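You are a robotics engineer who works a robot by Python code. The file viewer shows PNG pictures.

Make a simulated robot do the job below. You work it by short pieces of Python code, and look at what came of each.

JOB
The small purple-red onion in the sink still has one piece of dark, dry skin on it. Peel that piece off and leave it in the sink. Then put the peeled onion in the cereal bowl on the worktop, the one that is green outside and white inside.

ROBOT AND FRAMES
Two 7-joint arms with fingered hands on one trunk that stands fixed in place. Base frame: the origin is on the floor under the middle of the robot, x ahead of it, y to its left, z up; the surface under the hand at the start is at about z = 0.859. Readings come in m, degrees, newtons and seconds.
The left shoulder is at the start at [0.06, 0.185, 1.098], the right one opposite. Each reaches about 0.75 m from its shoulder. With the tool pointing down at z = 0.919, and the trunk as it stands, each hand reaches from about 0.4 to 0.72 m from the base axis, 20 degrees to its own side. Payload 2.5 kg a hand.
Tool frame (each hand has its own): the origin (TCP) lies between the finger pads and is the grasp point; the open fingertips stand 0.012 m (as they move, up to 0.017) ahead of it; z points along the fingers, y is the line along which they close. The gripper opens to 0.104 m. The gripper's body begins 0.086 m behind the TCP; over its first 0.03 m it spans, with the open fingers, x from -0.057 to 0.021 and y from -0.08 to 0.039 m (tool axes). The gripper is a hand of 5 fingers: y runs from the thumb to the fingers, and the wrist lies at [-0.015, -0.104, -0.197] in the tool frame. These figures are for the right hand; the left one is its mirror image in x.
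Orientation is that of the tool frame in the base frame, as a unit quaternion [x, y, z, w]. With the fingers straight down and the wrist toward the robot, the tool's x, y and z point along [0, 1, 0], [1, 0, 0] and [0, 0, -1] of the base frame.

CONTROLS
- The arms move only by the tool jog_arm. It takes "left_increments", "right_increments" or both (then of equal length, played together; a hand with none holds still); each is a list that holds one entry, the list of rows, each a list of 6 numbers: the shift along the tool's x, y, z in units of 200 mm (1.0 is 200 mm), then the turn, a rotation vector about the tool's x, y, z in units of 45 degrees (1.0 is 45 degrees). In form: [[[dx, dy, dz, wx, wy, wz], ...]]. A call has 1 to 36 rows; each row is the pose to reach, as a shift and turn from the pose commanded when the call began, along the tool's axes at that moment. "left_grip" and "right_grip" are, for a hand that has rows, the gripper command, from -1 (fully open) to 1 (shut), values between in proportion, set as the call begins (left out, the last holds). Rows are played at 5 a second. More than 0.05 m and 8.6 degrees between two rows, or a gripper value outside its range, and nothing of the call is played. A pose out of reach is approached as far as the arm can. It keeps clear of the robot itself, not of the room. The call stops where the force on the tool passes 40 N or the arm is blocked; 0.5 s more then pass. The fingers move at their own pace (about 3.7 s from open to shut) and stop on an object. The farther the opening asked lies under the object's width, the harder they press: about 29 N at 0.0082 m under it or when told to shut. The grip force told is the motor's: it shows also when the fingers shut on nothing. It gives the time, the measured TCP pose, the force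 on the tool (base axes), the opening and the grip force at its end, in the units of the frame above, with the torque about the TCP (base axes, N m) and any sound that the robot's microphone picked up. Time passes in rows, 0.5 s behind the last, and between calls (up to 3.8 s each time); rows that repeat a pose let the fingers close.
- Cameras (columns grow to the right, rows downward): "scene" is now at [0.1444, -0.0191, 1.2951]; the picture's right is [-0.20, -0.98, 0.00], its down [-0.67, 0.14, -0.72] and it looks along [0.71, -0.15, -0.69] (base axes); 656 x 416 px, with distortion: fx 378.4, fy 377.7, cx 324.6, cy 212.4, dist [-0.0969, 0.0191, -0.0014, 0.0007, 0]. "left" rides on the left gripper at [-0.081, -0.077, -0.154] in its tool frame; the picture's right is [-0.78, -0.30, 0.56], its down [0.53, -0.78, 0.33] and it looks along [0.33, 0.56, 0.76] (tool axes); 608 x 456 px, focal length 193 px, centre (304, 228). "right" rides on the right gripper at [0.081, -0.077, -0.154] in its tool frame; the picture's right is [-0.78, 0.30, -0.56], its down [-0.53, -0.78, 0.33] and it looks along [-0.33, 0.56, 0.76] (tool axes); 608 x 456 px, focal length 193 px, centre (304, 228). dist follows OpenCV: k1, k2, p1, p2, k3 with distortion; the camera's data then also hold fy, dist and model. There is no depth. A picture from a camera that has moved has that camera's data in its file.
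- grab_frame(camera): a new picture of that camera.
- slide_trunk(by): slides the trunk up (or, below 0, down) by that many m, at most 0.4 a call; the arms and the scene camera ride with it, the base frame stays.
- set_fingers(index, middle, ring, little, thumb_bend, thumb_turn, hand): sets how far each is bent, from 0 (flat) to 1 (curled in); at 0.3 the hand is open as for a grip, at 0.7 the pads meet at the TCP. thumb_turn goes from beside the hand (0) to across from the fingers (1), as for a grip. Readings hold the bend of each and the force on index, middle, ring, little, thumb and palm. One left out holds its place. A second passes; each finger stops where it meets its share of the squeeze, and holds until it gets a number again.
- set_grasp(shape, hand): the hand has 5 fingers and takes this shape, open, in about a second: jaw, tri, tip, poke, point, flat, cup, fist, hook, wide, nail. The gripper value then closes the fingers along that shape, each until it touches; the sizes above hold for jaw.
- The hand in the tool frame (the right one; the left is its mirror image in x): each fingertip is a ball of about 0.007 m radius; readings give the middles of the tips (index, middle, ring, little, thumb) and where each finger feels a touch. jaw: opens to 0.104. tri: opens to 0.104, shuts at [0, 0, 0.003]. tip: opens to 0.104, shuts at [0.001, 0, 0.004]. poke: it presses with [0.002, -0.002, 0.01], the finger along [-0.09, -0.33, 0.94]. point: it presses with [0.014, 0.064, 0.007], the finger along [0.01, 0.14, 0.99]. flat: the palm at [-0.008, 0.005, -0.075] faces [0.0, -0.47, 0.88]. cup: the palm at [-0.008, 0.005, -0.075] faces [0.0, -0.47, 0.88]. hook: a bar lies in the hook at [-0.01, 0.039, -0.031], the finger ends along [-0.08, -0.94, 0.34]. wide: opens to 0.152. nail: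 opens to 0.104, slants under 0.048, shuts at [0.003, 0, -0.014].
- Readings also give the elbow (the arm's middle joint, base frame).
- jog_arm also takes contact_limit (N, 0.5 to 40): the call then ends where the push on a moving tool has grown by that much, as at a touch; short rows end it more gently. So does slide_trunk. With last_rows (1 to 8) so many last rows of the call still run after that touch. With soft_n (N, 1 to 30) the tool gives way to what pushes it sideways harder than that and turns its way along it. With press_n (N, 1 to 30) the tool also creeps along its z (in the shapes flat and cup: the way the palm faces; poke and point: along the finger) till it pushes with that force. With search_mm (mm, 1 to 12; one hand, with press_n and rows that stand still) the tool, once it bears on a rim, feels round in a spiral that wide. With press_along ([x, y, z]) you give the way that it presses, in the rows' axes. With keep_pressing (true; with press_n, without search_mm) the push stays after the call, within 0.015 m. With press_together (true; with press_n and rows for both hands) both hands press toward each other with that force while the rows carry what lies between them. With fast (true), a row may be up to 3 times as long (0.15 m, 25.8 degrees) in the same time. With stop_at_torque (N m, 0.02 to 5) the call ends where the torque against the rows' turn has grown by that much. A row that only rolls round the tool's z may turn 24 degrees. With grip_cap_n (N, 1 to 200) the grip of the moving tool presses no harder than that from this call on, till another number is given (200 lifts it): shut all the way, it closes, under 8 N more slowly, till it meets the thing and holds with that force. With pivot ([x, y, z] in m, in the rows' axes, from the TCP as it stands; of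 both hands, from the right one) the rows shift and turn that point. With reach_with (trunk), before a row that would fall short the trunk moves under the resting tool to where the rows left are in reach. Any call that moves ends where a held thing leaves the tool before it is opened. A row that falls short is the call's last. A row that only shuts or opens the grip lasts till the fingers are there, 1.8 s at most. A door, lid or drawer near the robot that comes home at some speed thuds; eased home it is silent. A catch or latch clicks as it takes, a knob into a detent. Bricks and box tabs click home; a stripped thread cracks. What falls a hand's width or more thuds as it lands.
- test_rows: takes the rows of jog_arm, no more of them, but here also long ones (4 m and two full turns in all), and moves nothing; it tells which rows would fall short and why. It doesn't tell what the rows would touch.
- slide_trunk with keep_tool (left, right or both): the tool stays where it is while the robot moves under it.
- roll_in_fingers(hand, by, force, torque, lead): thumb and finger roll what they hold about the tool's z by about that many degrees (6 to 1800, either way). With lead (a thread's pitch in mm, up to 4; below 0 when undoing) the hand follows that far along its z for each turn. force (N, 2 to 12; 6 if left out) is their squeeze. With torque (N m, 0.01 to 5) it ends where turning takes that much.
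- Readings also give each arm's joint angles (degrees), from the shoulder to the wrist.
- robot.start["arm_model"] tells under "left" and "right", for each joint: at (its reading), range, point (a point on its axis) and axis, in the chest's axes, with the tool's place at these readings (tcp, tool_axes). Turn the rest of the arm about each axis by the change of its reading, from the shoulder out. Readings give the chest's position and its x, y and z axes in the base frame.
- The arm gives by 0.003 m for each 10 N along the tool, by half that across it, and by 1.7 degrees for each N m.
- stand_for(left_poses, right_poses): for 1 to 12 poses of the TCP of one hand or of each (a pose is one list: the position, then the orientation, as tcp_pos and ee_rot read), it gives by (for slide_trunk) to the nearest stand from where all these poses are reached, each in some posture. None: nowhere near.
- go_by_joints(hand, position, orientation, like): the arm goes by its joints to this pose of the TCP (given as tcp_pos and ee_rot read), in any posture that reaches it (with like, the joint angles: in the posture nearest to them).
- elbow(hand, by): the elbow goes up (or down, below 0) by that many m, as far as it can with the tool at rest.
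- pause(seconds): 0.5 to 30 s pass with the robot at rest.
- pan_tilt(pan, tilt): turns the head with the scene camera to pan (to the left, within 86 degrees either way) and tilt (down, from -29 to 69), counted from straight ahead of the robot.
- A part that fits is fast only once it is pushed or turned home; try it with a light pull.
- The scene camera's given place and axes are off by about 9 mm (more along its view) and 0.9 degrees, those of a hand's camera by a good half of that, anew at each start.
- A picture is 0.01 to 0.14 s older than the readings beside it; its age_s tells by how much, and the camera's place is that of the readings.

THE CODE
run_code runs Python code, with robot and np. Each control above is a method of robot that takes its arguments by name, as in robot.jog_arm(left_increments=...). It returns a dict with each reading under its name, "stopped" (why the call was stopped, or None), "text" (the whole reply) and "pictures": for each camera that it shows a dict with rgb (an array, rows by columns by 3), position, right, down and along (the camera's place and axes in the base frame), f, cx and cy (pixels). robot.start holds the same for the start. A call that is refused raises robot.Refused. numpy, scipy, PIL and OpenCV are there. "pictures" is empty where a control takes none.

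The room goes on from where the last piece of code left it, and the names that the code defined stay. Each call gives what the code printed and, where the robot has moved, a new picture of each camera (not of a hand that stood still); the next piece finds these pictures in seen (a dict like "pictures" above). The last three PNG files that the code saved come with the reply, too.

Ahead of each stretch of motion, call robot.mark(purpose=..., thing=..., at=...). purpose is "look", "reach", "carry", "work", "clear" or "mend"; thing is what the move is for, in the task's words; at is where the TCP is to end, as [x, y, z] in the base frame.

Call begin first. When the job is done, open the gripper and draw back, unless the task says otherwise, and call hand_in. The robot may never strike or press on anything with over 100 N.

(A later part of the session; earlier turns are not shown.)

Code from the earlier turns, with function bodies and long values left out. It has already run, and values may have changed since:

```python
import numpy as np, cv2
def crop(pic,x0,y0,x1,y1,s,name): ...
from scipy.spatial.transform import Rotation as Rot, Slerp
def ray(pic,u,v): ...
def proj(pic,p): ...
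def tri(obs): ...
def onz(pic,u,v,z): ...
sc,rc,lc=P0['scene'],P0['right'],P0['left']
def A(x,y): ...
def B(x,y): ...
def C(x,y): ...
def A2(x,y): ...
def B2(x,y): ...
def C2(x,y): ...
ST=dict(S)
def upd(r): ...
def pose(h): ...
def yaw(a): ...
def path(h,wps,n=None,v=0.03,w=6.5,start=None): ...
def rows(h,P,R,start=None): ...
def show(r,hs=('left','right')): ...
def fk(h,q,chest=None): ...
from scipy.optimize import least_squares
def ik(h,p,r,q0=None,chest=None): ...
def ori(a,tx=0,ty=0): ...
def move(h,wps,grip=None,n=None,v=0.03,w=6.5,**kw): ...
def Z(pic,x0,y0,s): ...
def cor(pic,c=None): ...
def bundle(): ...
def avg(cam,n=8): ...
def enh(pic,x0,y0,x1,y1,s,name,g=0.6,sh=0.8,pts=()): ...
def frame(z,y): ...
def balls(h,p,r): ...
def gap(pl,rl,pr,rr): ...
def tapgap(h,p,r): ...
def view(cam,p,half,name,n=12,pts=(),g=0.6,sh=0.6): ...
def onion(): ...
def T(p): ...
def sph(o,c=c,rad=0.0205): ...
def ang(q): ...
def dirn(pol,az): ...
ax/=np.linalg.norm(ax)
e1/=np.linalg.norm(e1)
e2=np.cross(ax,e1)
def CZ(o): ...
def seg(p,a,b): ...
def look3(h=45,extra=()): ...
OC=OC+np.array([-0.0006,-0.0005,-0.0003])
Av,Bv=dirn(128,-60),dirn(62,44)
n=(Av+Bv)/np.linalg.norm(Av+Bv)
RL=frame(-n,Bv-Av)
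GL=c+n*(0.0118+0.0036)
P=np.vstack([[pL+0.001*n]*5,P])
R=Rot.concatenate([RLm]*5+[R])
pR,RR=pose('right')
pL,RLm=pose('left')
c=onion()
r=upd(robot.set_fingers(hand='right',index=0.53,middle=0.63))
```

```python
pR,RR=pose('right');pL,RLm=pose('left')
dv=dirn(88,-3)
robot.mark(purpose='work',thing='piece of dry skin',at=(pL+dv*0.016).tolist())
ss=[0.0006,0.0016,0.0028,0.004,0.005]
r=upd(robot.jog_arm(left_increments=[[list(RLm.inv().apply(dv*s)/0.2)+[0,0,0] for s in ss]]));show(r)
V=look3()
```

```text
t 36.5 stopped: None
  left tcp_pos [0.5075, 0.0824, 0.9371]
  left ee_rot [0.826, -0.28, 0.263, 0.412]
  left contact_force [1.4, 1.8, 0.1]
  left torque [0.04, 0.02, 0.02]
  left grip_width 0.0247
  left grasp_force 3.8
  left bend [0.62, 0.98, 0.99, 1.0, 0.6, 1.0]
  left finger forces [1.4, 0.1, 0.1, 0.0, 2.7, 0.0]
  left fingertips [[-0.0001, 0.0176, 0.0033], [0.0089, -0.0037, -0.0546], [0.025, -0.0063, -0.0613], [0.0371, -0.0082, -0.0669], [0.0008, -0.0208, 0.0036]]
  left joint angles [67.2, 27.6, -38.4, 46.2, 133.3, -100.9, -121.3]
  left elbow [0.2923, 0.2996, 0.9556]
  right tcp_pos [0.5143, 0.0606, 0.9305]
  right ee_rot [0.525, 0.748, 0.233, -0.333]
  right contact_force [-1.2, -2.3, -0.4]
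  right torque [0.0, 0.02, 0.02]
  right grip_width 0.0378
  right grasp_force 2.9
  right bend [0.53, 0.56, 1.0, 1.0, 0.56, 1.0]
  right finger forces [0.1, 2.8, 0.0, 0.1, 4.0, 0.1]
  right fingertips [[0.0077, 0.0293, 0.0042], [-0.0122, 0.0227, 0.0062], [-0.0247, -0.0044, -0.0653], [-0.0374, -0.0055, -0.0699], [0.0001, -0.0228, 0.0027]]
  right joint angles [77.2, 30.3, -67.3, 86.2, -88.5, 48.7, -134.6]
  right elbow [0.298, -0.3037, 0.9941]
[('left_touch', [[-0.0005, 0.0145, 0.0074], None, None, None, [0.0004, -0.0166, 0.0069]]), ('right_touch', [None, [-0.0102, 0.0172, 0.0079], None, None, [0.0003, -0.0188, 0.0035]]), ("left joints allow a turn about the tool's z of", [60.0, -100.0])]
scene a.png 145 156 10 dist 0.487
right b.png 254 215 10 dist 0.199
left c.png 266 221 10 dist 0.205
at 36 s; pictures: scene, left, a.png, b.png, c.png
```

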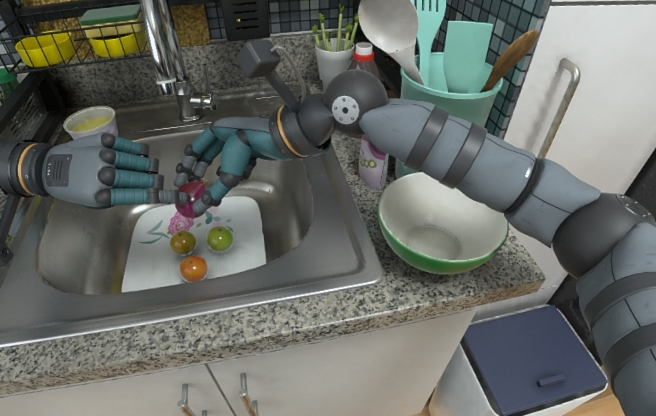

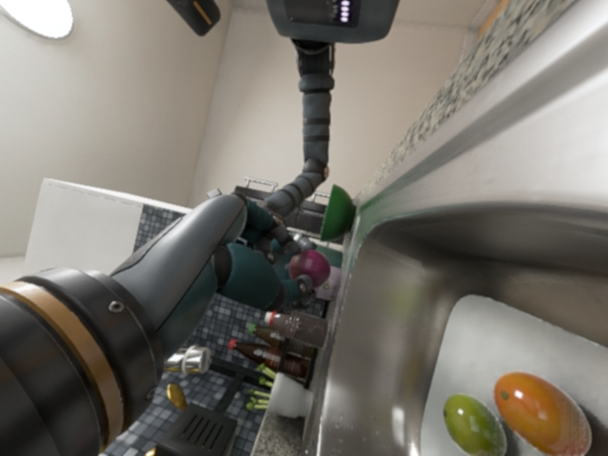

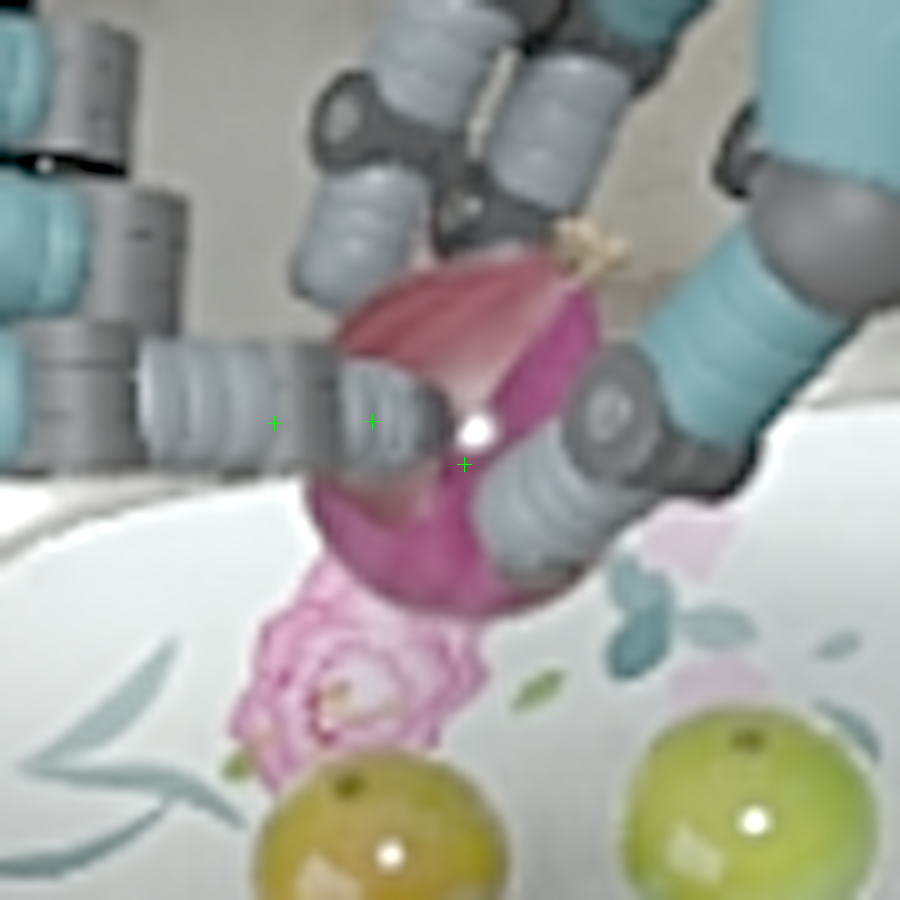

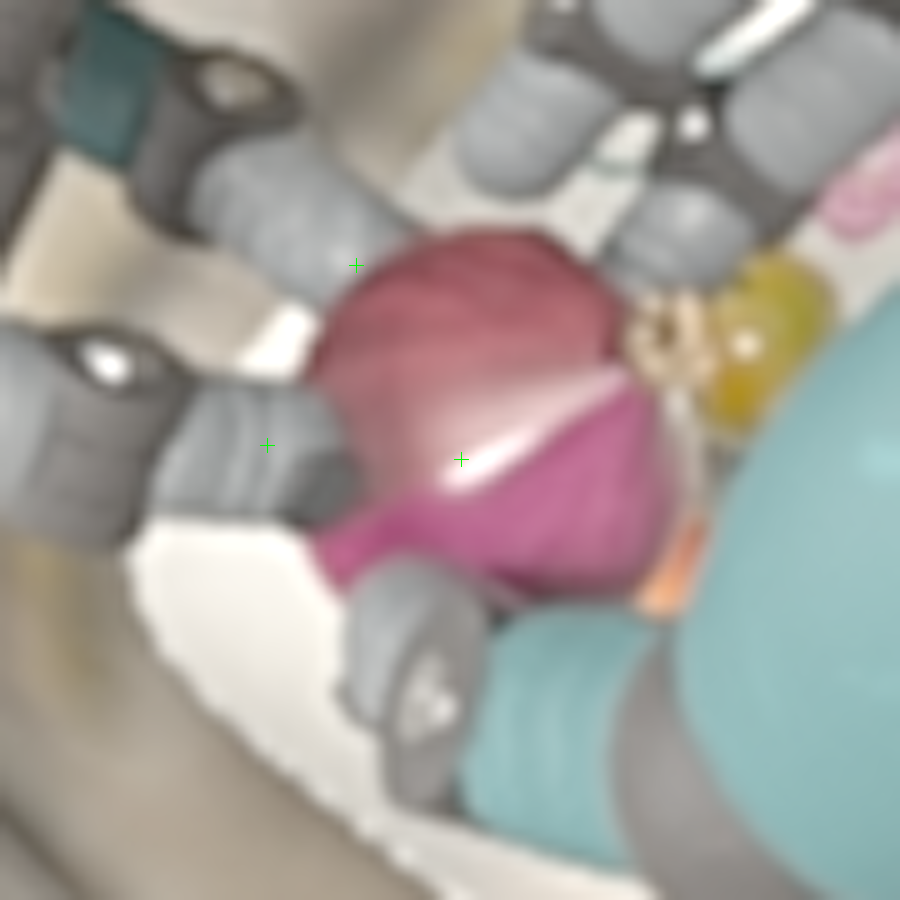

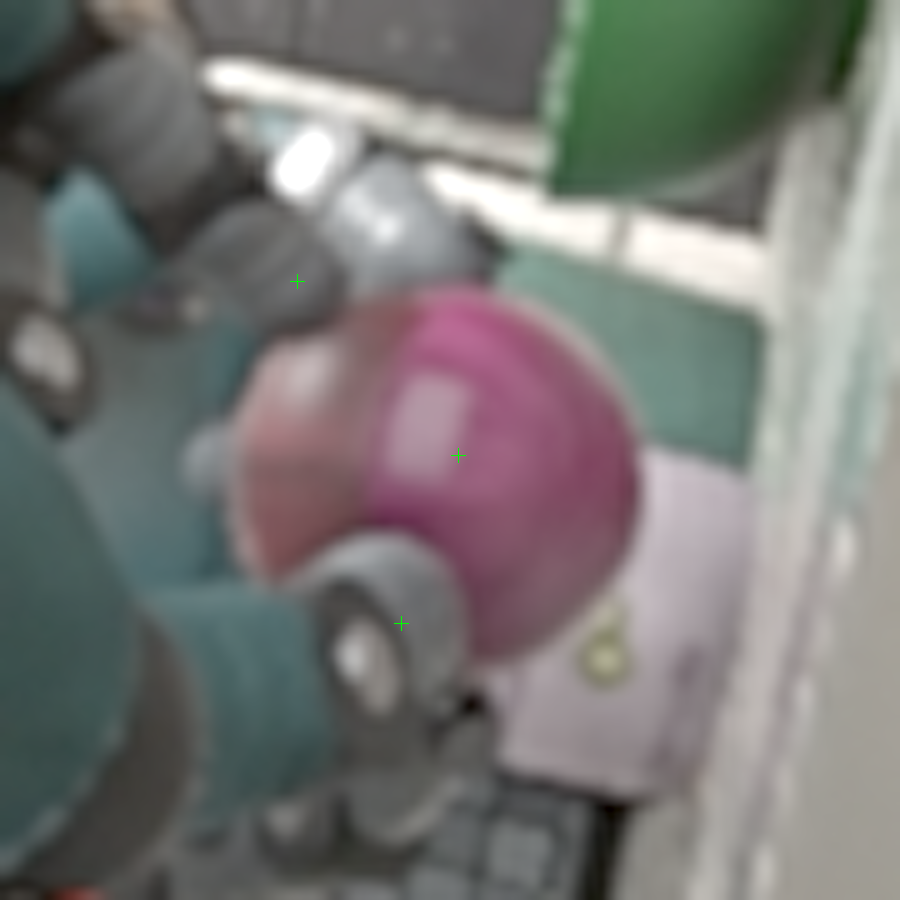

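```python
pR,RR=pose('right');pL,RLm=pose('left');fl=ST['left_fingertips']
(s8,ZS),(r8,ZR),(l8,ZL)=V
cn,e=tri([ZS(462,462),ZR(487,432),ZL(457,475)]);tn,e2_=tri([ZS(592,248),ZR(672,335)]);print(cn,T(cn),e,T(tn),e2_,RLm.inv().apply(cn-pL))
B0=np.array([e1,e2,ax]).T
pr=[(0.0203*np.sin(a),0.0203*np.cos(a)) for a in np.radians(np.linspace(131,55,14))]+list(zip(np.linspace(0.0155,0.006,8),np.linspace(0.0135,0.023,8)))
def sp(q,h,az):return np.array([q*np.cos(np.radians(az)),q*np.sin(np.radians(az)),h])
CUR=dict(near=np.array([sp(q,h,46) for q,h in pr]),far=np.array([sp(q,h,-70) for q,h in pr]),low=np.array([sp(*pr[0],a) for a in np.linspace(-70,46,20)]),top=np.array([sp(*pr[-1],a) for a in np.linspace(-70,46,8)]))
ALL=np.array([sp(q,h,a) for q,h in pr for a in np.linspace(-70,46,24)])
def pj(pic,P):
    q=P-pic['position'];cc=np.c_[q@pic['right'],q@pic['down'],q@pic['along']]
    if 'dist' in pic:
        K=np.array([[pic['f'],0,pic['cx']],[0,pic['fy'],pic['cy']],[0,0,1]]);return cv2.projectPoints(cc,np.zeros(3),np.zeros(3),K,np.array(pic['dist']))[0][:,0]
    return np.c_[pic['cx']+pic['f']*cc[:,0]/cc[:,2],pic['cy']+pic['f']*cc[:,1]/cc[:,2]]
from scipy.spatial import ConvexHull
def fitskin(obs,c0,x0=np.zeros(6)):
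    def W_(x,P):return c0+x[:3]+Rot.from_rotvec(x[3:]).apply(P@B0.T)
    def f(x):
        res=list((x-x0)[:3]/0.01)+list((x-x0)[3:]/0.5)
        for k,(pic,u,v) in obs:
            if k=='sil':
                eq=ConvexHull(pj(pic,W_(x,ALL))).equations;res.append(np.max(eq[:,:2]@[u,v]+eq[:,2]))
            else:
                Q=pj(pic,W_(x,CUR[k]));res.append(min(seg(np.array([u,v]),Q[i],Q[i+1]) for i in range(len(Q)-1)))
        return np.array(res)
    s=least_squares(f,x0,x_scale=[.001]*3+[.05]*3,diff_step=None);print(s.x[:3],np.degrees(s.x[3:]),s.fun[6:].round(1));return s.x,(lambda P:W_(s.x,P))
obs=[('near',ZS(565,295)),('near',ZS(500,375)),('near',ZS(425,510)),('low',ZS(390,528)),('low',ZS(345,495)),('top',ZS(560,265)),('sil',ZS(450,262)),('sil',ZS(360,308)),
 ('near',ZR(600,385)),('near',ZR(480,480)),('near',ZR(385,505)),('top',ZR(620,335)),('sil',ZR(490,227)),('sil',ZR(340,310)),('sil',ZR(580,262)),
 ('low',ZL(412,325)),('low',ZL(378,400)),('low',ZL(364,490)),('sil',ZL(230,470)),('sil',ZL(262,570)),('sil',ZL(255,370))]
xs,WS=fitskin(obs,cn)
def overlay(V,WS):
    pts=list(WS(np.vstack(list(CUR.values())))[::2])
    for (pic,Zf),f in zip(V,('a.png','b.png','c.png')):
        _,x0,y0=Zf(0,0);x0,y0=int(round(x0+.5)),int(round(y0+.5));enh(pic,x0,y0,x0+90,y0+90,10,f,pts=pts)
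overlay(V,WS)
SP=WS(ALL)
for nm,t in(('idx',fl[0]),('thumb',fl[4])):
    p=pL+RLm.apply(t);d=np.linalg.norm(SP-p,axis=1);i=d.argmin();q=ALL[i]
    print(nm,d[i],'polar',np.degrees(np.arccos(q[2]/np.linalg.norm(q))),'az',np.degrees(np.arctan2(q[1],q[0])),'normal',RLm.inv().apply(SP[i]-p)/d[i],'to onion',np.linalg.norm(p-cn))
for k in CUR:print(k,RLm.inv().apply(WS(CUR[k])[::4]-pL)*1000,np.linalg.norm(WS(CUR[k])[::4]-cn,axis=1))
```

```text
[0.5133 0.066  0.9234] [-0.0016  0.0009  0.0088] [[0.3, -0.7], [-1.0, 1.0], [0.1, 0.7]] [-0.0008  0.0037 -0.0218] [[-0.2, -0.1], [0.1, 0.2]] [-0.001  -0.003   0.0219]
[-0.0006 -0.0035  0.0051] [11.6973  7.1365 15.1532] [ 0.5  0.9  0.8  0.3  0.4  0.6 -0.4 -0.2  1.5  1.4  0.5  0.7 -0.2 -1.5 -0.9  0.2  0.1  1.8  0.1  0.2 -0.1]
idx 0.004399278690211367 polar 95.92307692307693 az 20.782608695652172 normal [ 0.2153 -0.7343  0.6437] to onion 0.027779312360630564
thumb 0.009012847772341764 polar 125.15384615384617 az -70.0 normal [0.0984 0.8103 0.5776] to onion 0.025567312528391353
near [[-12.0741   9.8031  10.6964]
 [ -6.9316  16.1872  11.3996]
 [ -0.1907  20.2208  13.8467]
 [  7.0412  21.2412  17.6355]
 [ 13.5592  19.5018  21.9858]
 [ 19.4306  16.9798  26.2407]] [0.0203 0.0227 0.0246 0.0259 0.0268 0.0289]
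far [[ -0.3724 -13.3325   8.9509]
 [  7.8463 -13.0303   9.1952]
 [ 15.2357 -10.2788  11.5455]
 [ 20.5819  -5.5302  15.6156]
 [ 23.3248   0.1942  20.5291]
 [ 25.0499   5.8698  25.4025]] [0.0166 0.0184 0.0206 0.0226 0.0246 0.0278]
low [[ -0.3724 -13.3325   8.9509]
 [ -1.108   -8.3237   4.9048]
 [ -3.1653  -2.4494   3.0992]
 [ -6.1761   3.2393   3.857 ]
 [ -9.6017   7.7244   7.0428]] [0.0166 0.0178 0.0189 0.0198 0.0202]
top [[25.4812  7.2887 26.6208]
 [23.5719 13.1738 24.4384]] [0.0288 0.0296]
at 36 s; pictures: a.png, b.png, c.png
```

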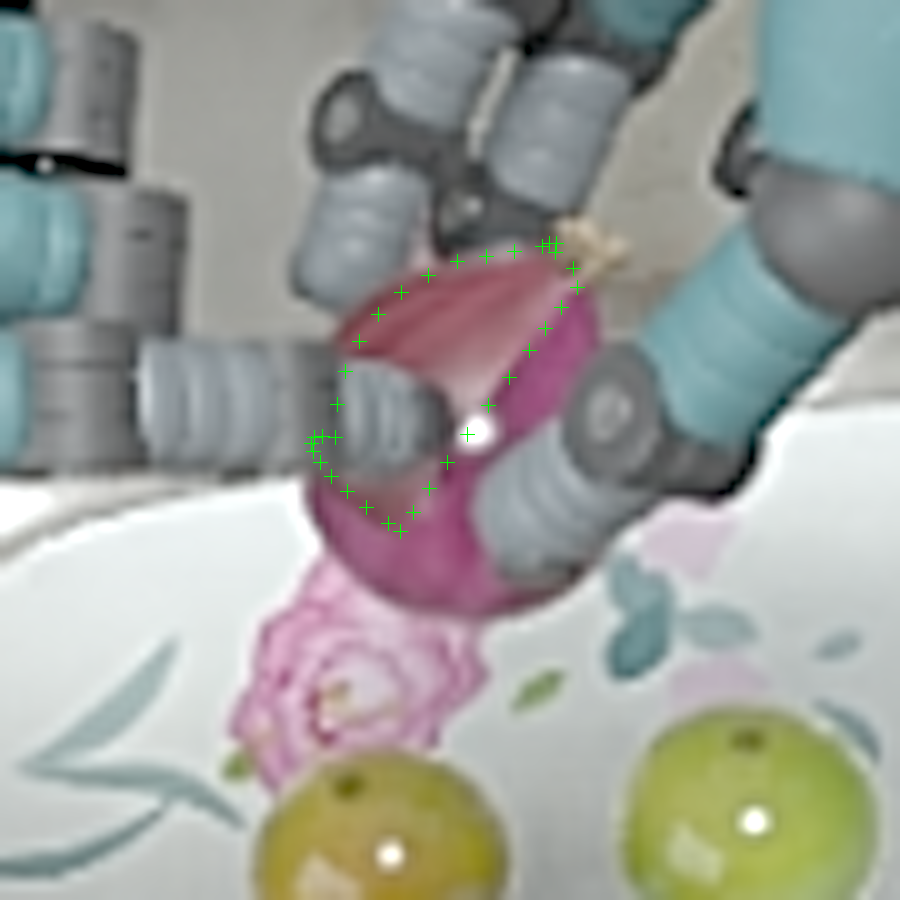

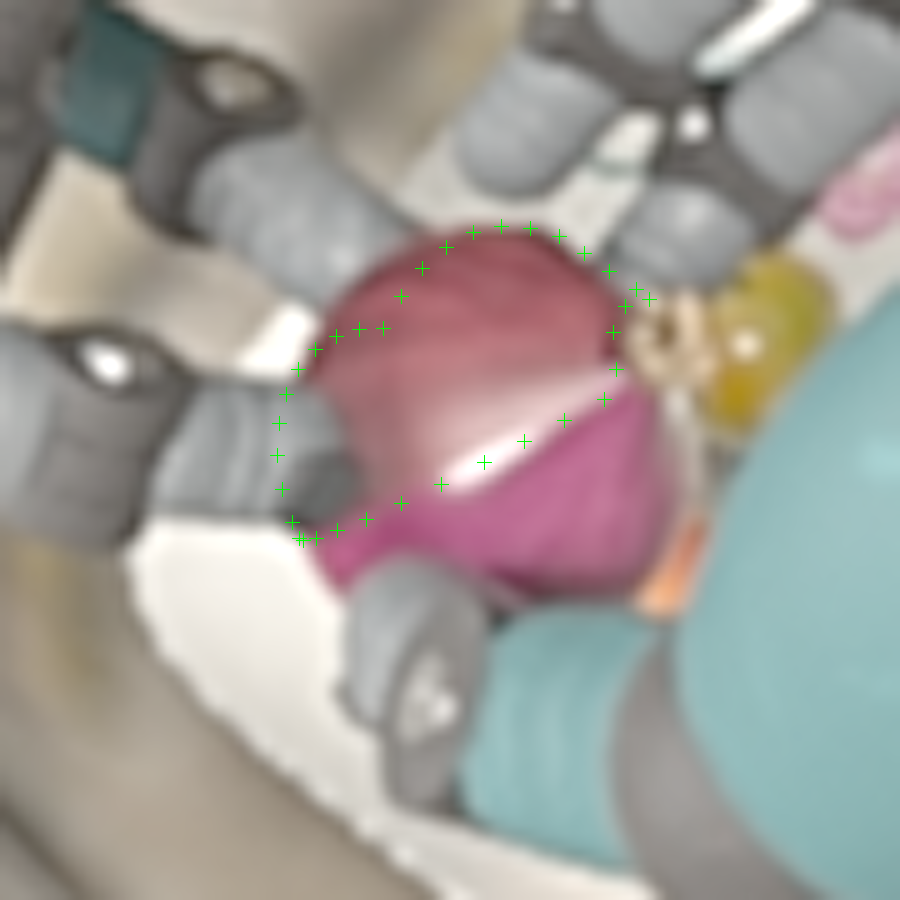

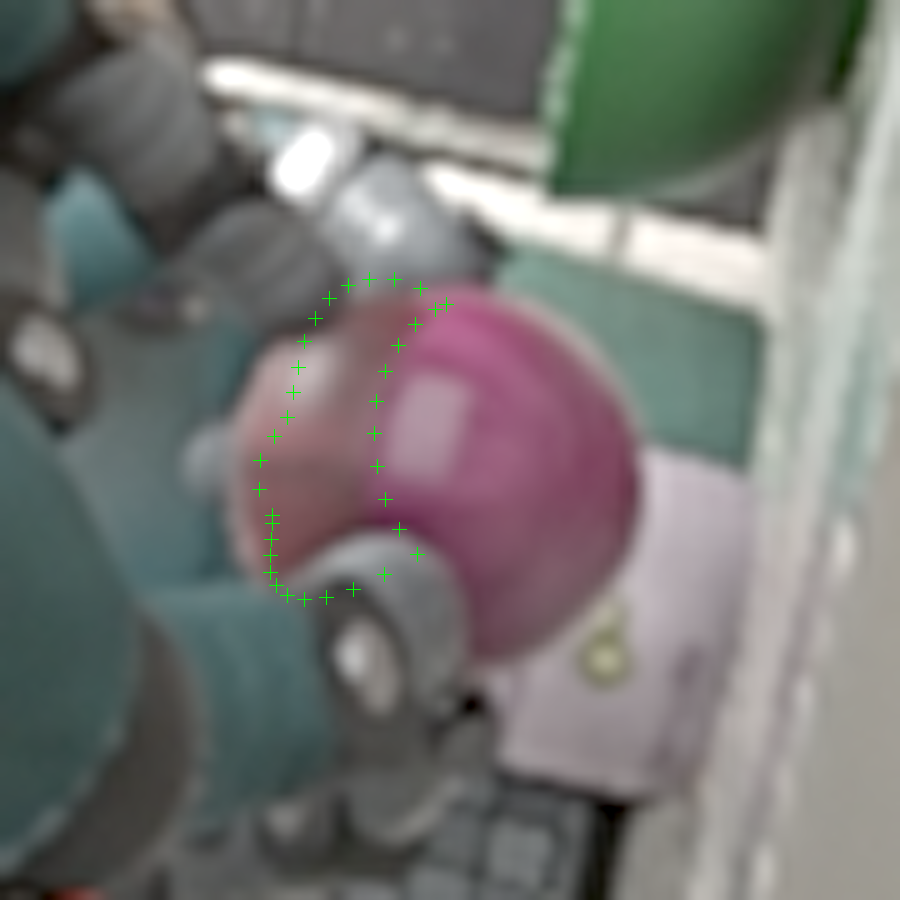

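```python
dv=dirn(88,-3)
robot.mark(purpose='work',thing='piece of dry skin',at=(pL+dv*0.012).tolist())
ss=[0.0006,0.0015,0.0027,0.004,0.0055,0.0075,0.010,0.012]
r=upd(robot.jog_arm(left_increments=[[list(RLm.inv().apply(dv*s)/0.2)+[0,0,0] for s in ss]],grip_cap_n=2.5));show(r)
V=look3()
```

```text
t 38.0 stopped: stopped in row 7 (left hand): the held thing left the tool; the commanded pose is now the measured one
  left tcp_pos [0.507, 0.087, 0.9421]
  left ee_rot [0.826, -0.281, 0.263, 0.412]
  left contact_force [-0.7, -0.3, -0.1]
  left torque [0.0, -0.01, 0.02]
  left grip_width 0.0224
  left grasp_force 2.9
  left bend [0.65, 0.97, 0.98, 0.99, 0.61, 1.0]
  left finger forces [0.0, 0.0, 0.0, 0.1, 0.1, 0.0]
  left fingertips [[-0.001, 0.0139, 0.0031], [0.0091, -0.0036, -0.0535], [0.0253, -0.0074, -0.0598], [0.0362, -0.0072, -0.0659], [0.0005, -0.017, 0.0021]]
  left joint angles [67.4, 28.3, -38.0, 46.7, 133.6, -101.3, -120.6]
  left elbow [0.2909, 0.2994, 0.9593]
  right tcp_pos [0.5145, 0.0609, 0.9304]
  right ee_rot [0.525, 0.748, 0.233, -0.333]
  right contact_force [0.4, -0.5, -1.6]
  right torque [0.0, -0.04, -0.01]
  right grip_width 0.0367
  right grasp_force 2.7
  right bend [0.53, 0.56, 1.0, 1.0, 0.57, 1.0]
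  right finger forces [0.0, 3.2, 0.1, 0.0, 3.2, 0.1]
  right fingertips [[0.0077, 0.0293, 0.0042], [-0.0121, 0.0241, 0.0077], [-0.0247, -0.0044, -0.0653], [-0.0374, -0.0055, -0.0699], [0.001, -0.022, 0.0015]]
  right joint angles [77.2, 30.3, -67.4, 86.2, -88.6, 48.7, -134.5]
  right elbow [0.296, -0.3041, 0.9926]
[('right_touch', [None, [-0.0103, 0.0186, 0.0075], None, None, [0.0003, -0.0172, 0.0043]]), ("left joints allow a turn about the tool's z of", [60.0, -100.0]), ('stopped in row 7 (left hand)', 'the held thing left the tool; the commanded pose is now the measured one')]
scene a.png 145 156 10 dist 0.487
right b.png 254 215 10 dist 0.199
left c.png 270 222 10 dist 0.212
at 39 s; pictures: scene, left, a.png, b.png, c.png
```

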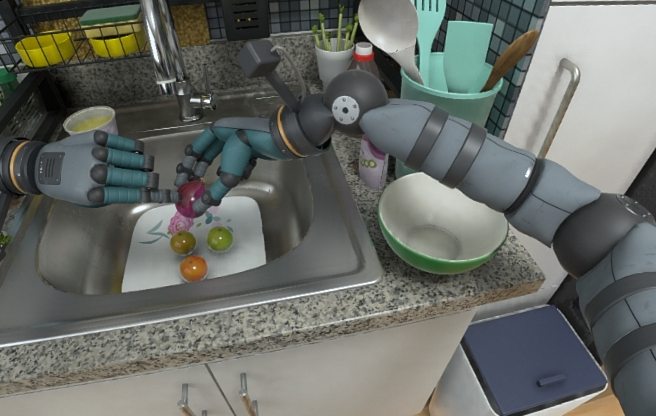

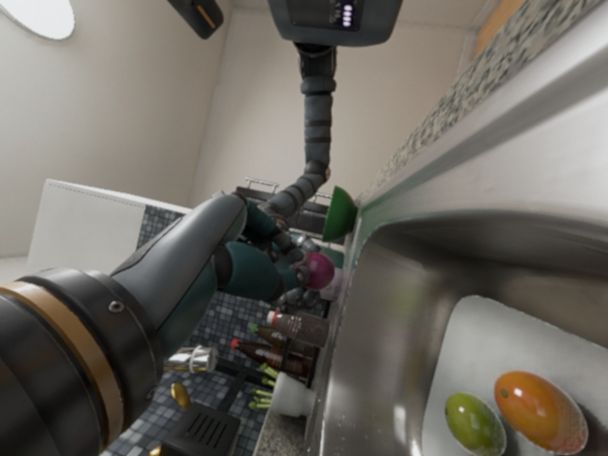

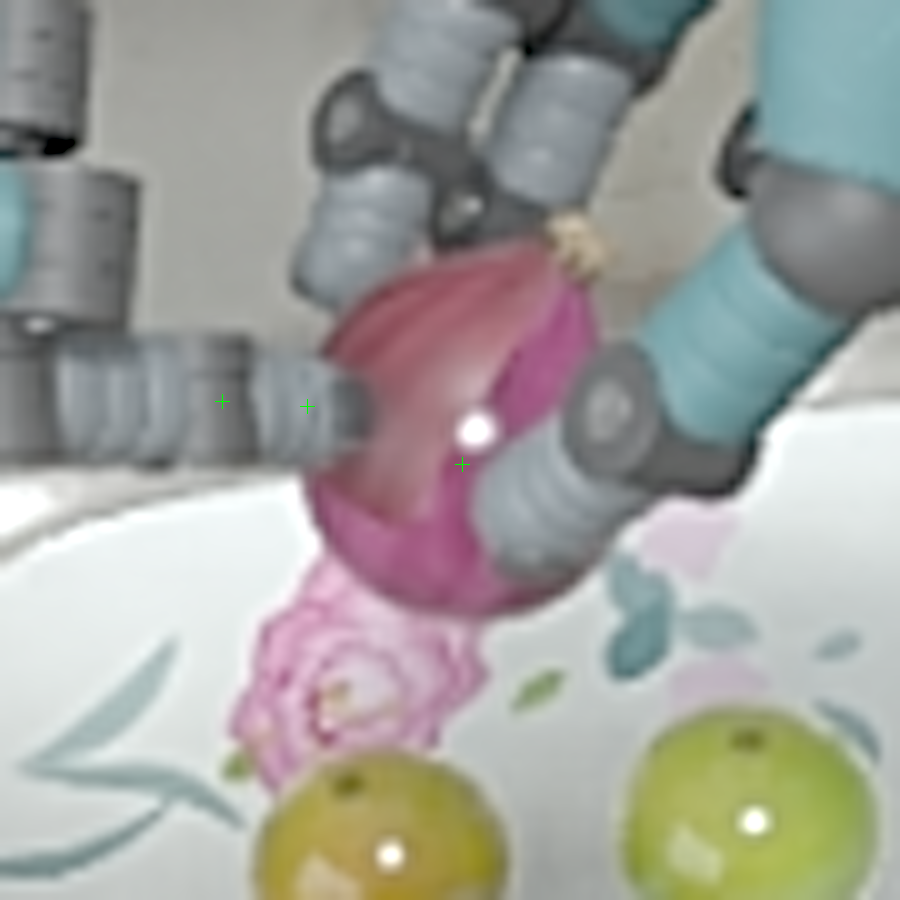

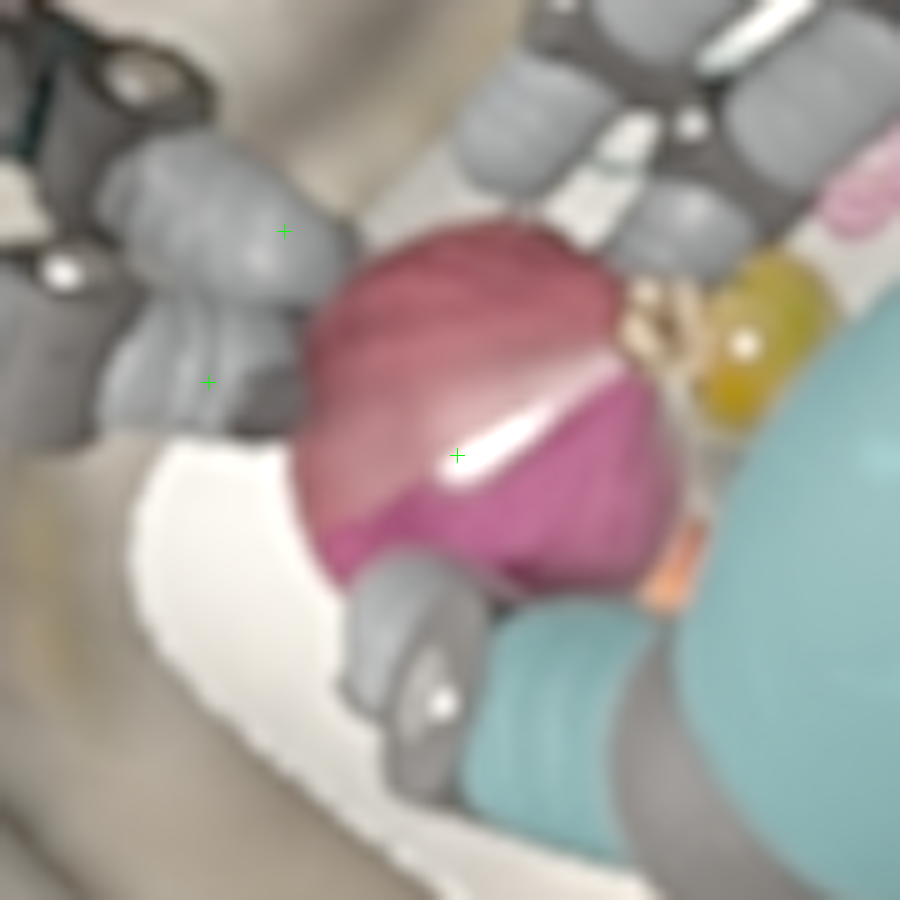

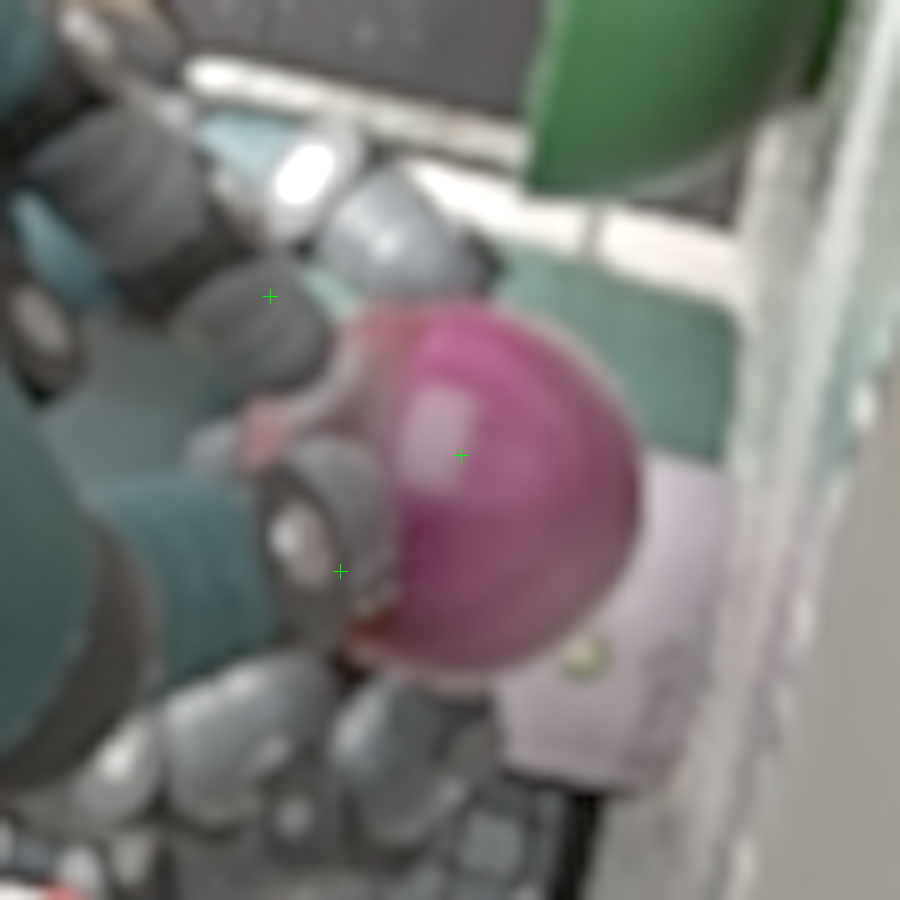

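```python
pR,RR=pose('right');pL,RLm=pose('left')
PK=np.array([0.43,0.26,1.03]);RK=Slerp([0,1],Rot.concatenate([RLm,yaw(-50)]))(0.55)
Pl,Rl=path('left',[(pL+RLm.apply([0,0,-0.04]),RLm),(PK,RK)],n=12)
TP=np.array([0.53,0.035,0.80]);RT=ori(10,0,-15)
Pr,Rr=path('right',[([0.523,0.058,0.855],ori(16,0,28)),(TP,RT)],n=17)
N=21
Pl=np.vstack([Pl,[Pl[-1]]*(N-12)]);Rl=Rot.concatenate([Rl]+[Rl[-1]]*(N-12));Pr=np.vstack([[pR]*(N-17),Pr]);Rr=Rot.concatenate([RR]*(N-17)+[Rr])
from matplotlib.path import Path as MP
```

```text
Traceback (most recent call last):
  File "code36", line 9, in <module>
    from matplotlib.path import Path as MP
ModuleNotFoundError: No module named 'matplotlib'
at 39 s; pictures: none, as the robot has not moved
```

```python
RIM=np.array([onz(cor(sc),*A2(x,y)[1:],0.863)[:2] for x,y in [(120,560),(135,615),(200,640),(330,627),(470,601),(560,572),(620,510),(622,430),(590,340),(520,307),(400,315),(250,345),(170,400),(135,470)]])
RIM3=np.c_[RIM,np.full(len(RIM),0.865)]
def rimgap(h,p,r):
    out=[]
    for a,x in balls(h,p,r):
        ins=cv2.pointPolygonTest(RIM.astype(np.float32),(float(a[0]),float(a[1])),True)
        out.append((np.hypot(max(ins,0),max(a[2]-0.868,0)))-x)
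    return min(out)
ql=qr=None
for i in range(N):
    qr,ea,_=ik('right',Pr[i],Rr[i],qr);ql,eb,_=ik('left',Pl[i],Rl[i],ql);a=fk('right',qr)[2];b=fk('left',ql)[2]
    print(i,round(gap(Pl[i],Rl[i],Pr[i],Rr[i]),3),'rim',round(rimgap('right',Pr[i],Rr[i]),3),round(rimgap('left',Pl[i],Rl[i]),3),qr.round(),a[3].round(2),a[5].round(2),ql.round(),b[3].round(2),b[5].round(2))
print(robot.test_rows(right_increments=rows('right',Pr,Rr),left_increments=rows('left',Pl,Rl))['text'])
```

```text
0 -0.014 rim 0.072 0.038 [  77.   30.  -67.   85.  -88.   49. -135.] [ 0.3  -0.3   0.99] [ 0.47 -0.12  1.05] [  69.   28.  -38.   44.  133. -103. -121.] [0.29 0.3  0.96] [0.55 0.3  1.  ]
1 0.005 rim 0.072 0.048 [  77.   30.  -67.   85.  -88.   49. -135.] [ 0.3  -0.3   0.99] [ 0.47 -0.12  1.05] [  70.   30.  -38.   44.  134. -104. -120.] [0.29 0.31 0.97] [0.54 0.32 1.01]
2 0.03 rim 0.072 0.065 [  77.   30.  -67.   85.  -88.   49. -135.] [ 0.3  -0.3   0.99] [ 0.47 -0.12  1.05] [  69.   34.  -37.   48.  135. -104. -115.] [0.28 0.33 0.97] [0.53 0.34 1.03]
3 0.054 rim 0.072 0.087 [  77.   30.  -67.   85.  -88.   49. -135.] [ 0.3  -0.3   0.99] [ 0.47 -0.12  1.05] [  68.   40.  -36.   56.  136. -100. -108.] [0.27 0.35 0.97] [0.51 0.36 1.05]
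4 0.079 rim 0.07 0.095 [  77.   30.  -68.   85.  -89.   49. -135.] [ 0.3  -0.3   0.99] [ 0.47 -0.12  1.05] [  67.   45.  -35.   62.  137.  -97. -100.] [0.25 0.37 0.98] [0.49 0.38 1.07]
5 0.107 rim 0.063 0.094 [  77.   30.  -69.   86.  -91.   49. -134.] [ 0.3  -0.3   0.99] [ 0.47 -0.12  1.05] [ 68.  50. -35.  66. 137. -94. -94.] [0.24 0.38 0.98] [0.47 0.39 1.09]
6 0.129 rim 0.052 0.098 [  78.   29.  -71.   86.  -95.   49. -132.] [ 0.3  -0.3   0.99] [ 0.46 -0.11  1.04] [ 68.  54. -35.  70. 136. -92. -87.] [0.22 0.4  0.99] [0.45 0.41 1.1 ]
7 0.127 rim 0.04 0.106 [  78.   28.  -74.   87. -100.   49. -129.] [ 0.3  -0.3   0.99] [ 0.46 -0.1   1.03] [ 69.  59. -35.  73. 135. -91. -81.] [0.21 0.41 1.  ] [0.43 0.42 1.12]
8 0.127 rim 0.033 0.114 [  79.   27.  -76.   87. -106.   50. -126.] [ 0.31 -0.29  0.99] [ 0.46 -0.09  1.03] [ 70.  62. -35.  76. 134. -90. -74.] [0.19 0.42 1.01] [0.41 0.43 1.14]
9 0.126 rim 0.029 0.121 [  80.   26.  -78.   88. -111.   52. -123.] [ 0.31 -0.28  1.  ] [ 0.45 -0.07  1.02] [ 72.  66. -36.  79. 133. -89. -68.] [0.18 0.43 1.01] [0.4  0.43 1.15]
10 0.122 rim 0.028 0.124 [  81.   24.  -81.   87. -114.   55. -121.] [ 0.31 -0.28  1.  ] [ 0.45 -0.06  1.02] [ 72.  68. -36.  81. 131. -89. -64.] [0.17 0.43 1.02] [0.39 0.43 1.16]
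11 0.114 rim 0.028 0.125 [  82.   22.  -83.   87. -117.   58. -119.] [ 0.32 -0.27  1.  ] [ 0.45 -0.05  1.02] [ 73.  69. -36.  82. 131. -89. -63.] [0.17 0.43 1.02] [0.38 0.43 1.16]
12 0.106 rim 0.029 0.125 [  83.   20.  -85.   86. -120.   61. -118.] [ 0.32 -0.26  1.01] [ 0.44 -0.03  1.02] [ 73.  69. -36.  82. 131. -89. -63.] [0.17 0.43 1.02] [0.38 0.43 1.16]
13 0.1 rim 0.029 0.125 [  84.   18.  -87.   86. -123.   64. -116.] [ 0.32 -0.25  1.01] [ 0.44 -0.02  1.01] [ 73.  69. -36.  82. 131. -89. -63.] [0.17 0.43 1.02] [0.38 0.43 1.16]
14 0.097 rim 0.029 0.125 [  85.   15.  -89.   85. -125.   67. -116.] [ 0.33 -0.24  1.01] [ 0.44 -0.01  1.01] [ 73.  69. -36.  82. 131. -89. -63.] [0.17 0.43 1.02] [0.38 0.43 1.16]
15 0.096 rim 0.029 0.125 [  86.   13.  -91.   83. -126.   70. -115.] [ 0.33 -0.22  1.02] [0.43 0.01 1.01] [ 73.  69. -36.  82. 131. -89. -63.] [0.17 0.43 1.02] [0.38 0.43 1.16]
16 0.097 rim 0.029 0.125 [  87.   10.  -93.   82. -128.   73. -115.] [ 0.33 -0.21  1.02] [0.43 0.02 1.  ] [ 73.  69. -36.  82. 131. -89. -63.] [0.17 0.43 1.02] [0.38 0.43 1.16]
17 0.1 rim 0.026 0.125 [  87.    8.  -95.   80. -129.   76. -114.] [ 0.33 -0.2   1.02] [0.43 0.04 1.  ] [ 73.  69. -36.  82. 131. -89. -63.] [0.17 0.43 1.02] [0.38 0.43 1.16]
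18 0.104 rim 0.024 0.125 [  88.    6.  -96.   79. -130.   78. -115.] [ 0.33 -0.19  1.03] [0.42 0.05 1.  ] [ 73.  69. -36.  82. 131. -89. -63.] [0.17 0.43 1.02] [0.38 0.43 1.16]
19 0.106 rim 0.023 0.125 [  88.    5.  -97.   78. -130.   79. -115.] [ 0.33 -0.19  1.03] [0.42 0.05 0.99] [ 73.  69. -36.  82. 131. -89. -63.] [0.17 0.43 1.02] [0.38 0.43 1.16]
20 0.107 rim 0.023 0.125 [  88.    4.  -97.   78. -130.   80. -115.] [ 0.33 -0.18  1.03] [0.42 0.05 0.99] [ 73.  69. -36.  82. 131. -89. -63.] [0.17 0.43 1.02] [0.38 0.43 1.16]
every row is in reach
left fingertips at the last pose, as now bent (base frame): [[0.43, 0.251, 1.029], [0.425, 0.283, 1.071], [0.438, 0.293, 1.08], [0.446, 0.297, 1.089], [0.43, 0.269, 1.023]]
right fingertips at the last pose, as now bent (base frame): [[0.558, 0.047, 0.795], [0.556, 0.026, 0.797], [0.528, 0.027, 0.87], [0.529, 0.017, 0.878], [0.508, 0.032, 0.798]]
at 39 s; pictures: scene
```

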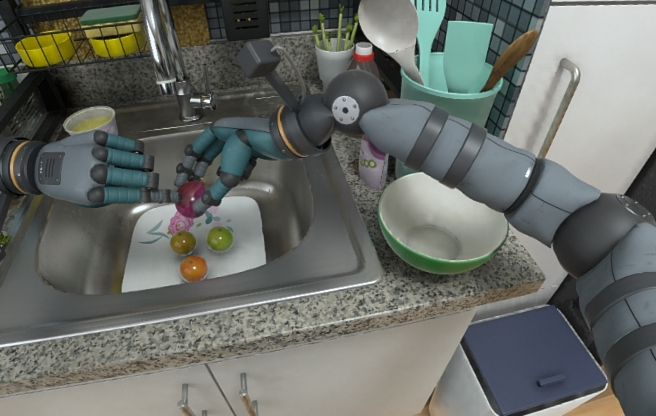

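```python
robot.mark(purpose='work',thing='piece of dry skin',at=TP.tolist())
r=upd(robot.jog_arm(right_increments=rows('right',Pr,Rr),left_increments=rows('left',Pl,Rl),left_grip=0.2));show(r)
V=[view(k,onion()-[0,0,0.03],h,f,g=0.8) for k,h,f in(('scene',56,'a.png'),('right',75,'b.png'),('left',45,'c.png'))]
```

```text
t 44.1 stopped: None
  left tcp_pos [0.4291, 0.2607, 1.0298]
  left ee_rot [0.968, 0.065, 0.129, 0.205]
  left contact_force [-0.2, -0.1, -0.5]
  left torque [0.01, 0.0, -0.01]
  left grip_width 0.0407
  left grasp_force 0.0
  left bend [0.53, 0.93, 0.95, 0.96, 0.55, 1.0]
  left finger forces [0.0, 0.0, 0.0, 0.0, 0.0, 0.1]
  left fingertips [[0.0002, 0.0287, 0.0037], [0.0094, -0.0043, -0.0466], [0.0246, -0.0082, -0.0545], [0.0357, -0.0073, -0.0624], [0.0, -0.0285, 0.0027]]
  left joint angles [70.9, 68.9, -34.3, 82.8, 130.8, -89.0, -62.7]
  left elbow [0.1643, 0.4336, 1.0194]
  right tcp_pos [0.5298, 0.0354, 0.8005]
  right ee_rot [0.636, 0.761, -0.083, 0.098]
  right contact_force [-0.6, 0.1, 0.1]
  right torque [-0.03, 0.01, -0.01]
  right grip_width 0.0367
  right grasp_force 2.6
  right bend [0.53, 0.56, 1.0, 1.0, 0.57, 1.0]
  right finger forces [0.0, 3.0, 0.0, 0.0, 3.1, 0.0]
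  right fingertips [[0.0077, 0.0293, 0.0042], [-0.0121, 0.0241, 0.0077], [-0.0247, -0.0044, -0.0653], [-0.0374, -0.0055, -0.0699], [0.001, -0.022, 0.0015]]
  right joint angles [88.9, 4.8, -97.6, 79.4, -129.7, 79.6, -113.8]
  right elbow [0.3305, -0.1878, 1.0307]
[('right_touch', [None, [-0.0096, 0.0186, 0.0084], None, None, [0.0007, -0.0156, 0.0045]]), ("left joints allow a turn about the tool's z of", [40.0, -240.0]), ("right joints allow a turn about the tool's z of", [50.0, -40.0])]
scene a.png 183 211 8 dist 0.612
right b.png 204 188 6 dist 0.22
left c.png 320 207 10 dist 0.54
at 44 s; pictures: scene, right, left, a.png, b.png, c.png
```

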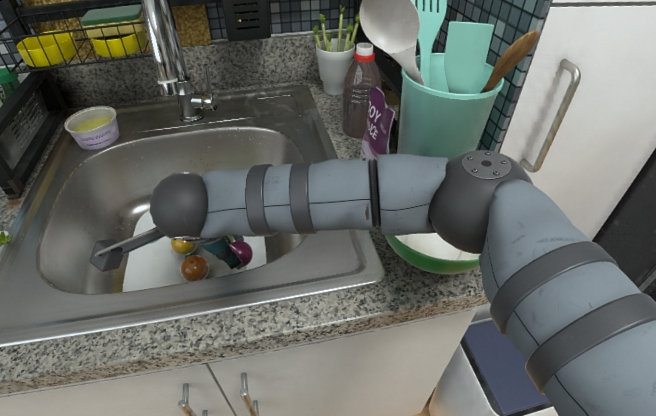

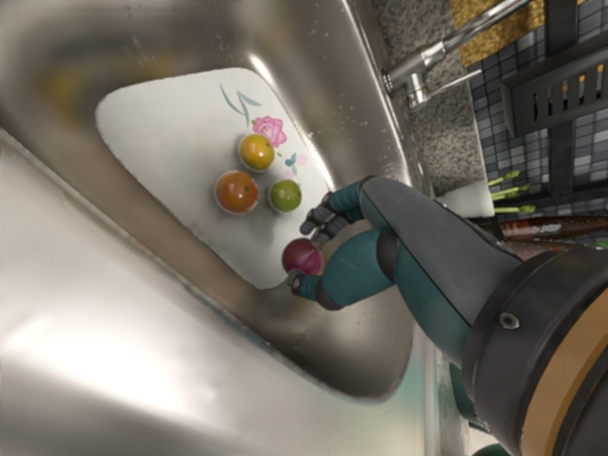

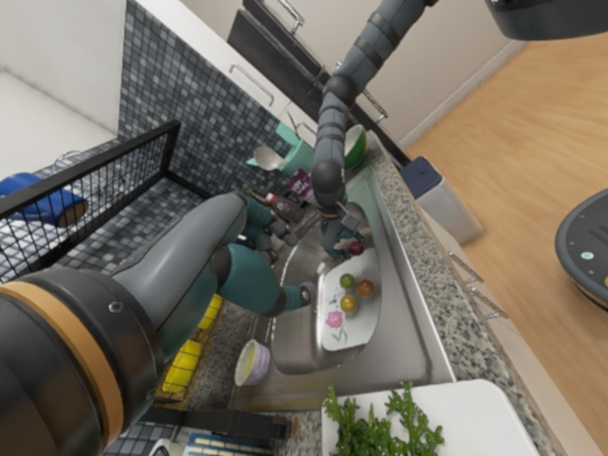

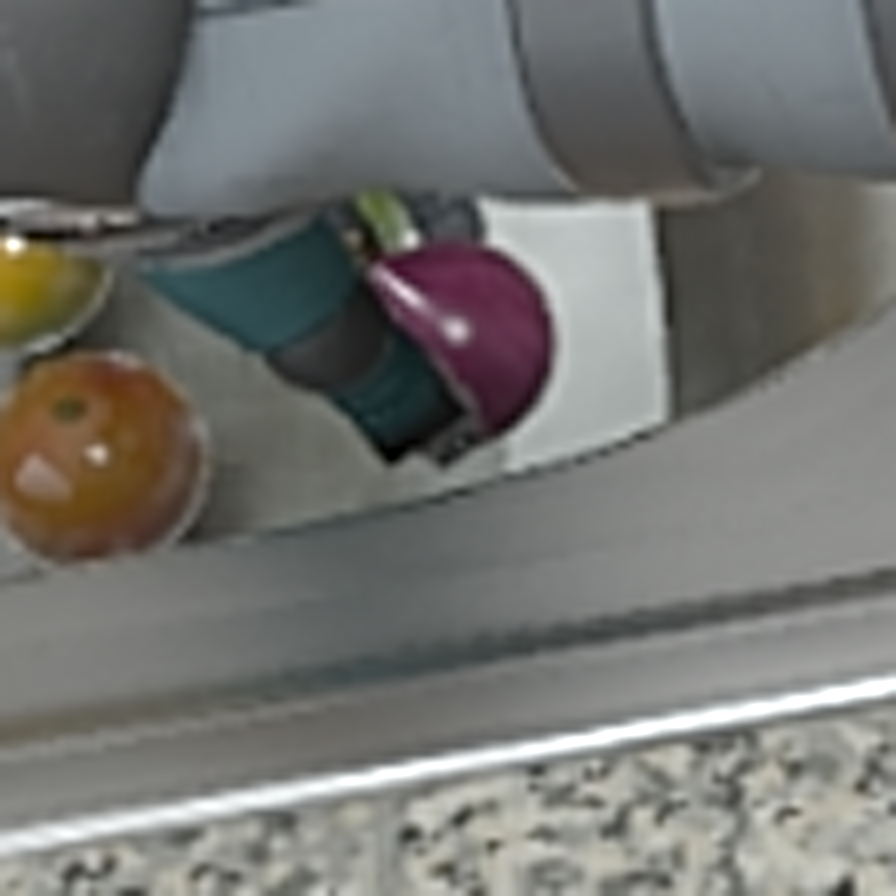

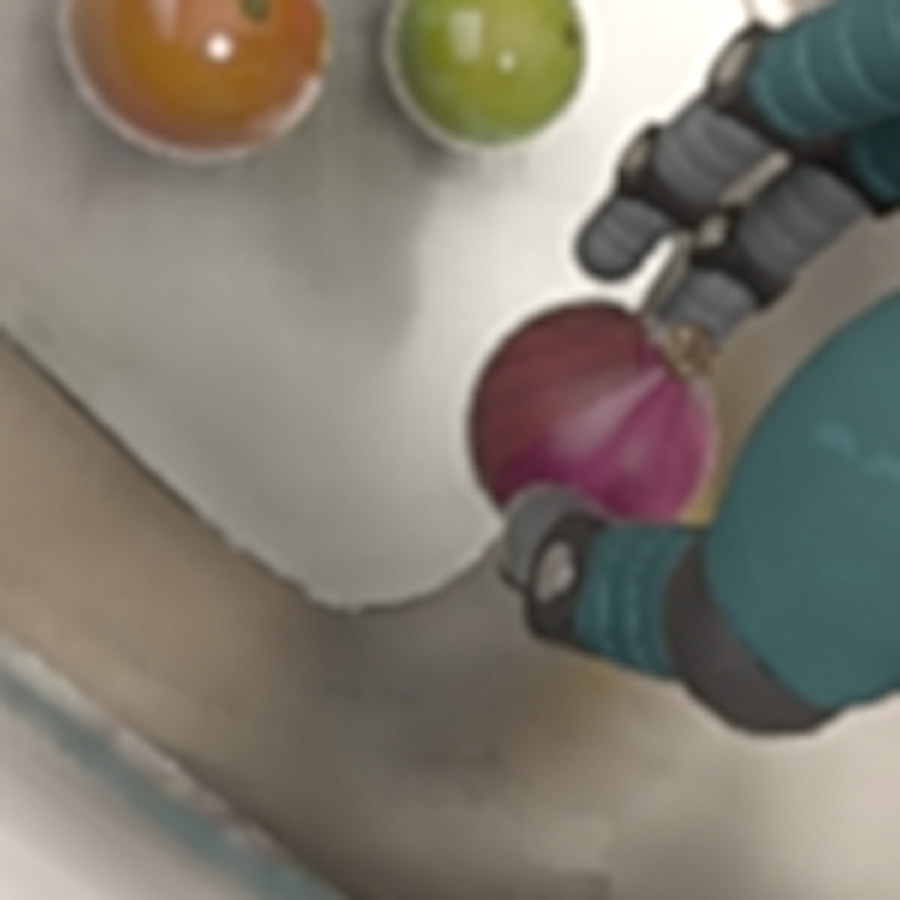

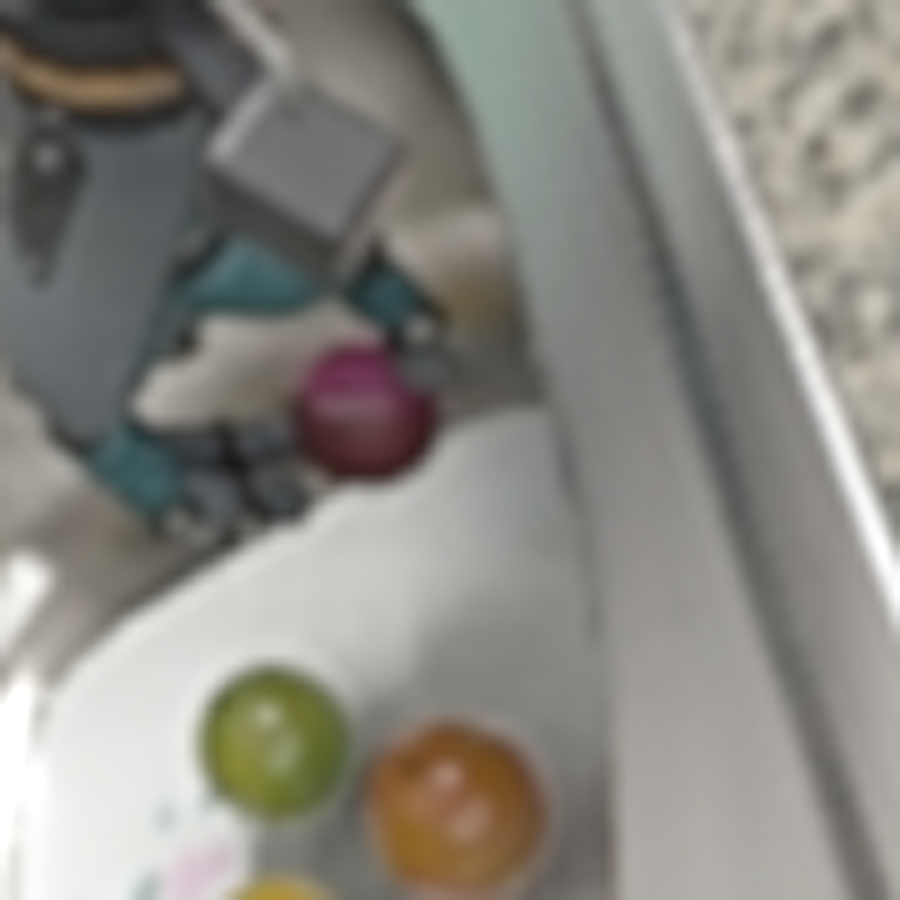

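```python
r9=avg('right',24);enh(r9,254,215,344,305,10,'a.png');l9,ZL=view('left',onion(),18,'b.png',n=24);s9,ZS=view('scene',onion(),30,'c.png',n=12)
```

```text
left b.png 339 229 25 dist 0.521
scene c.png 206 225 15 dist 0.589
at 44 s; pictures: a.png, b.png, c.png
```

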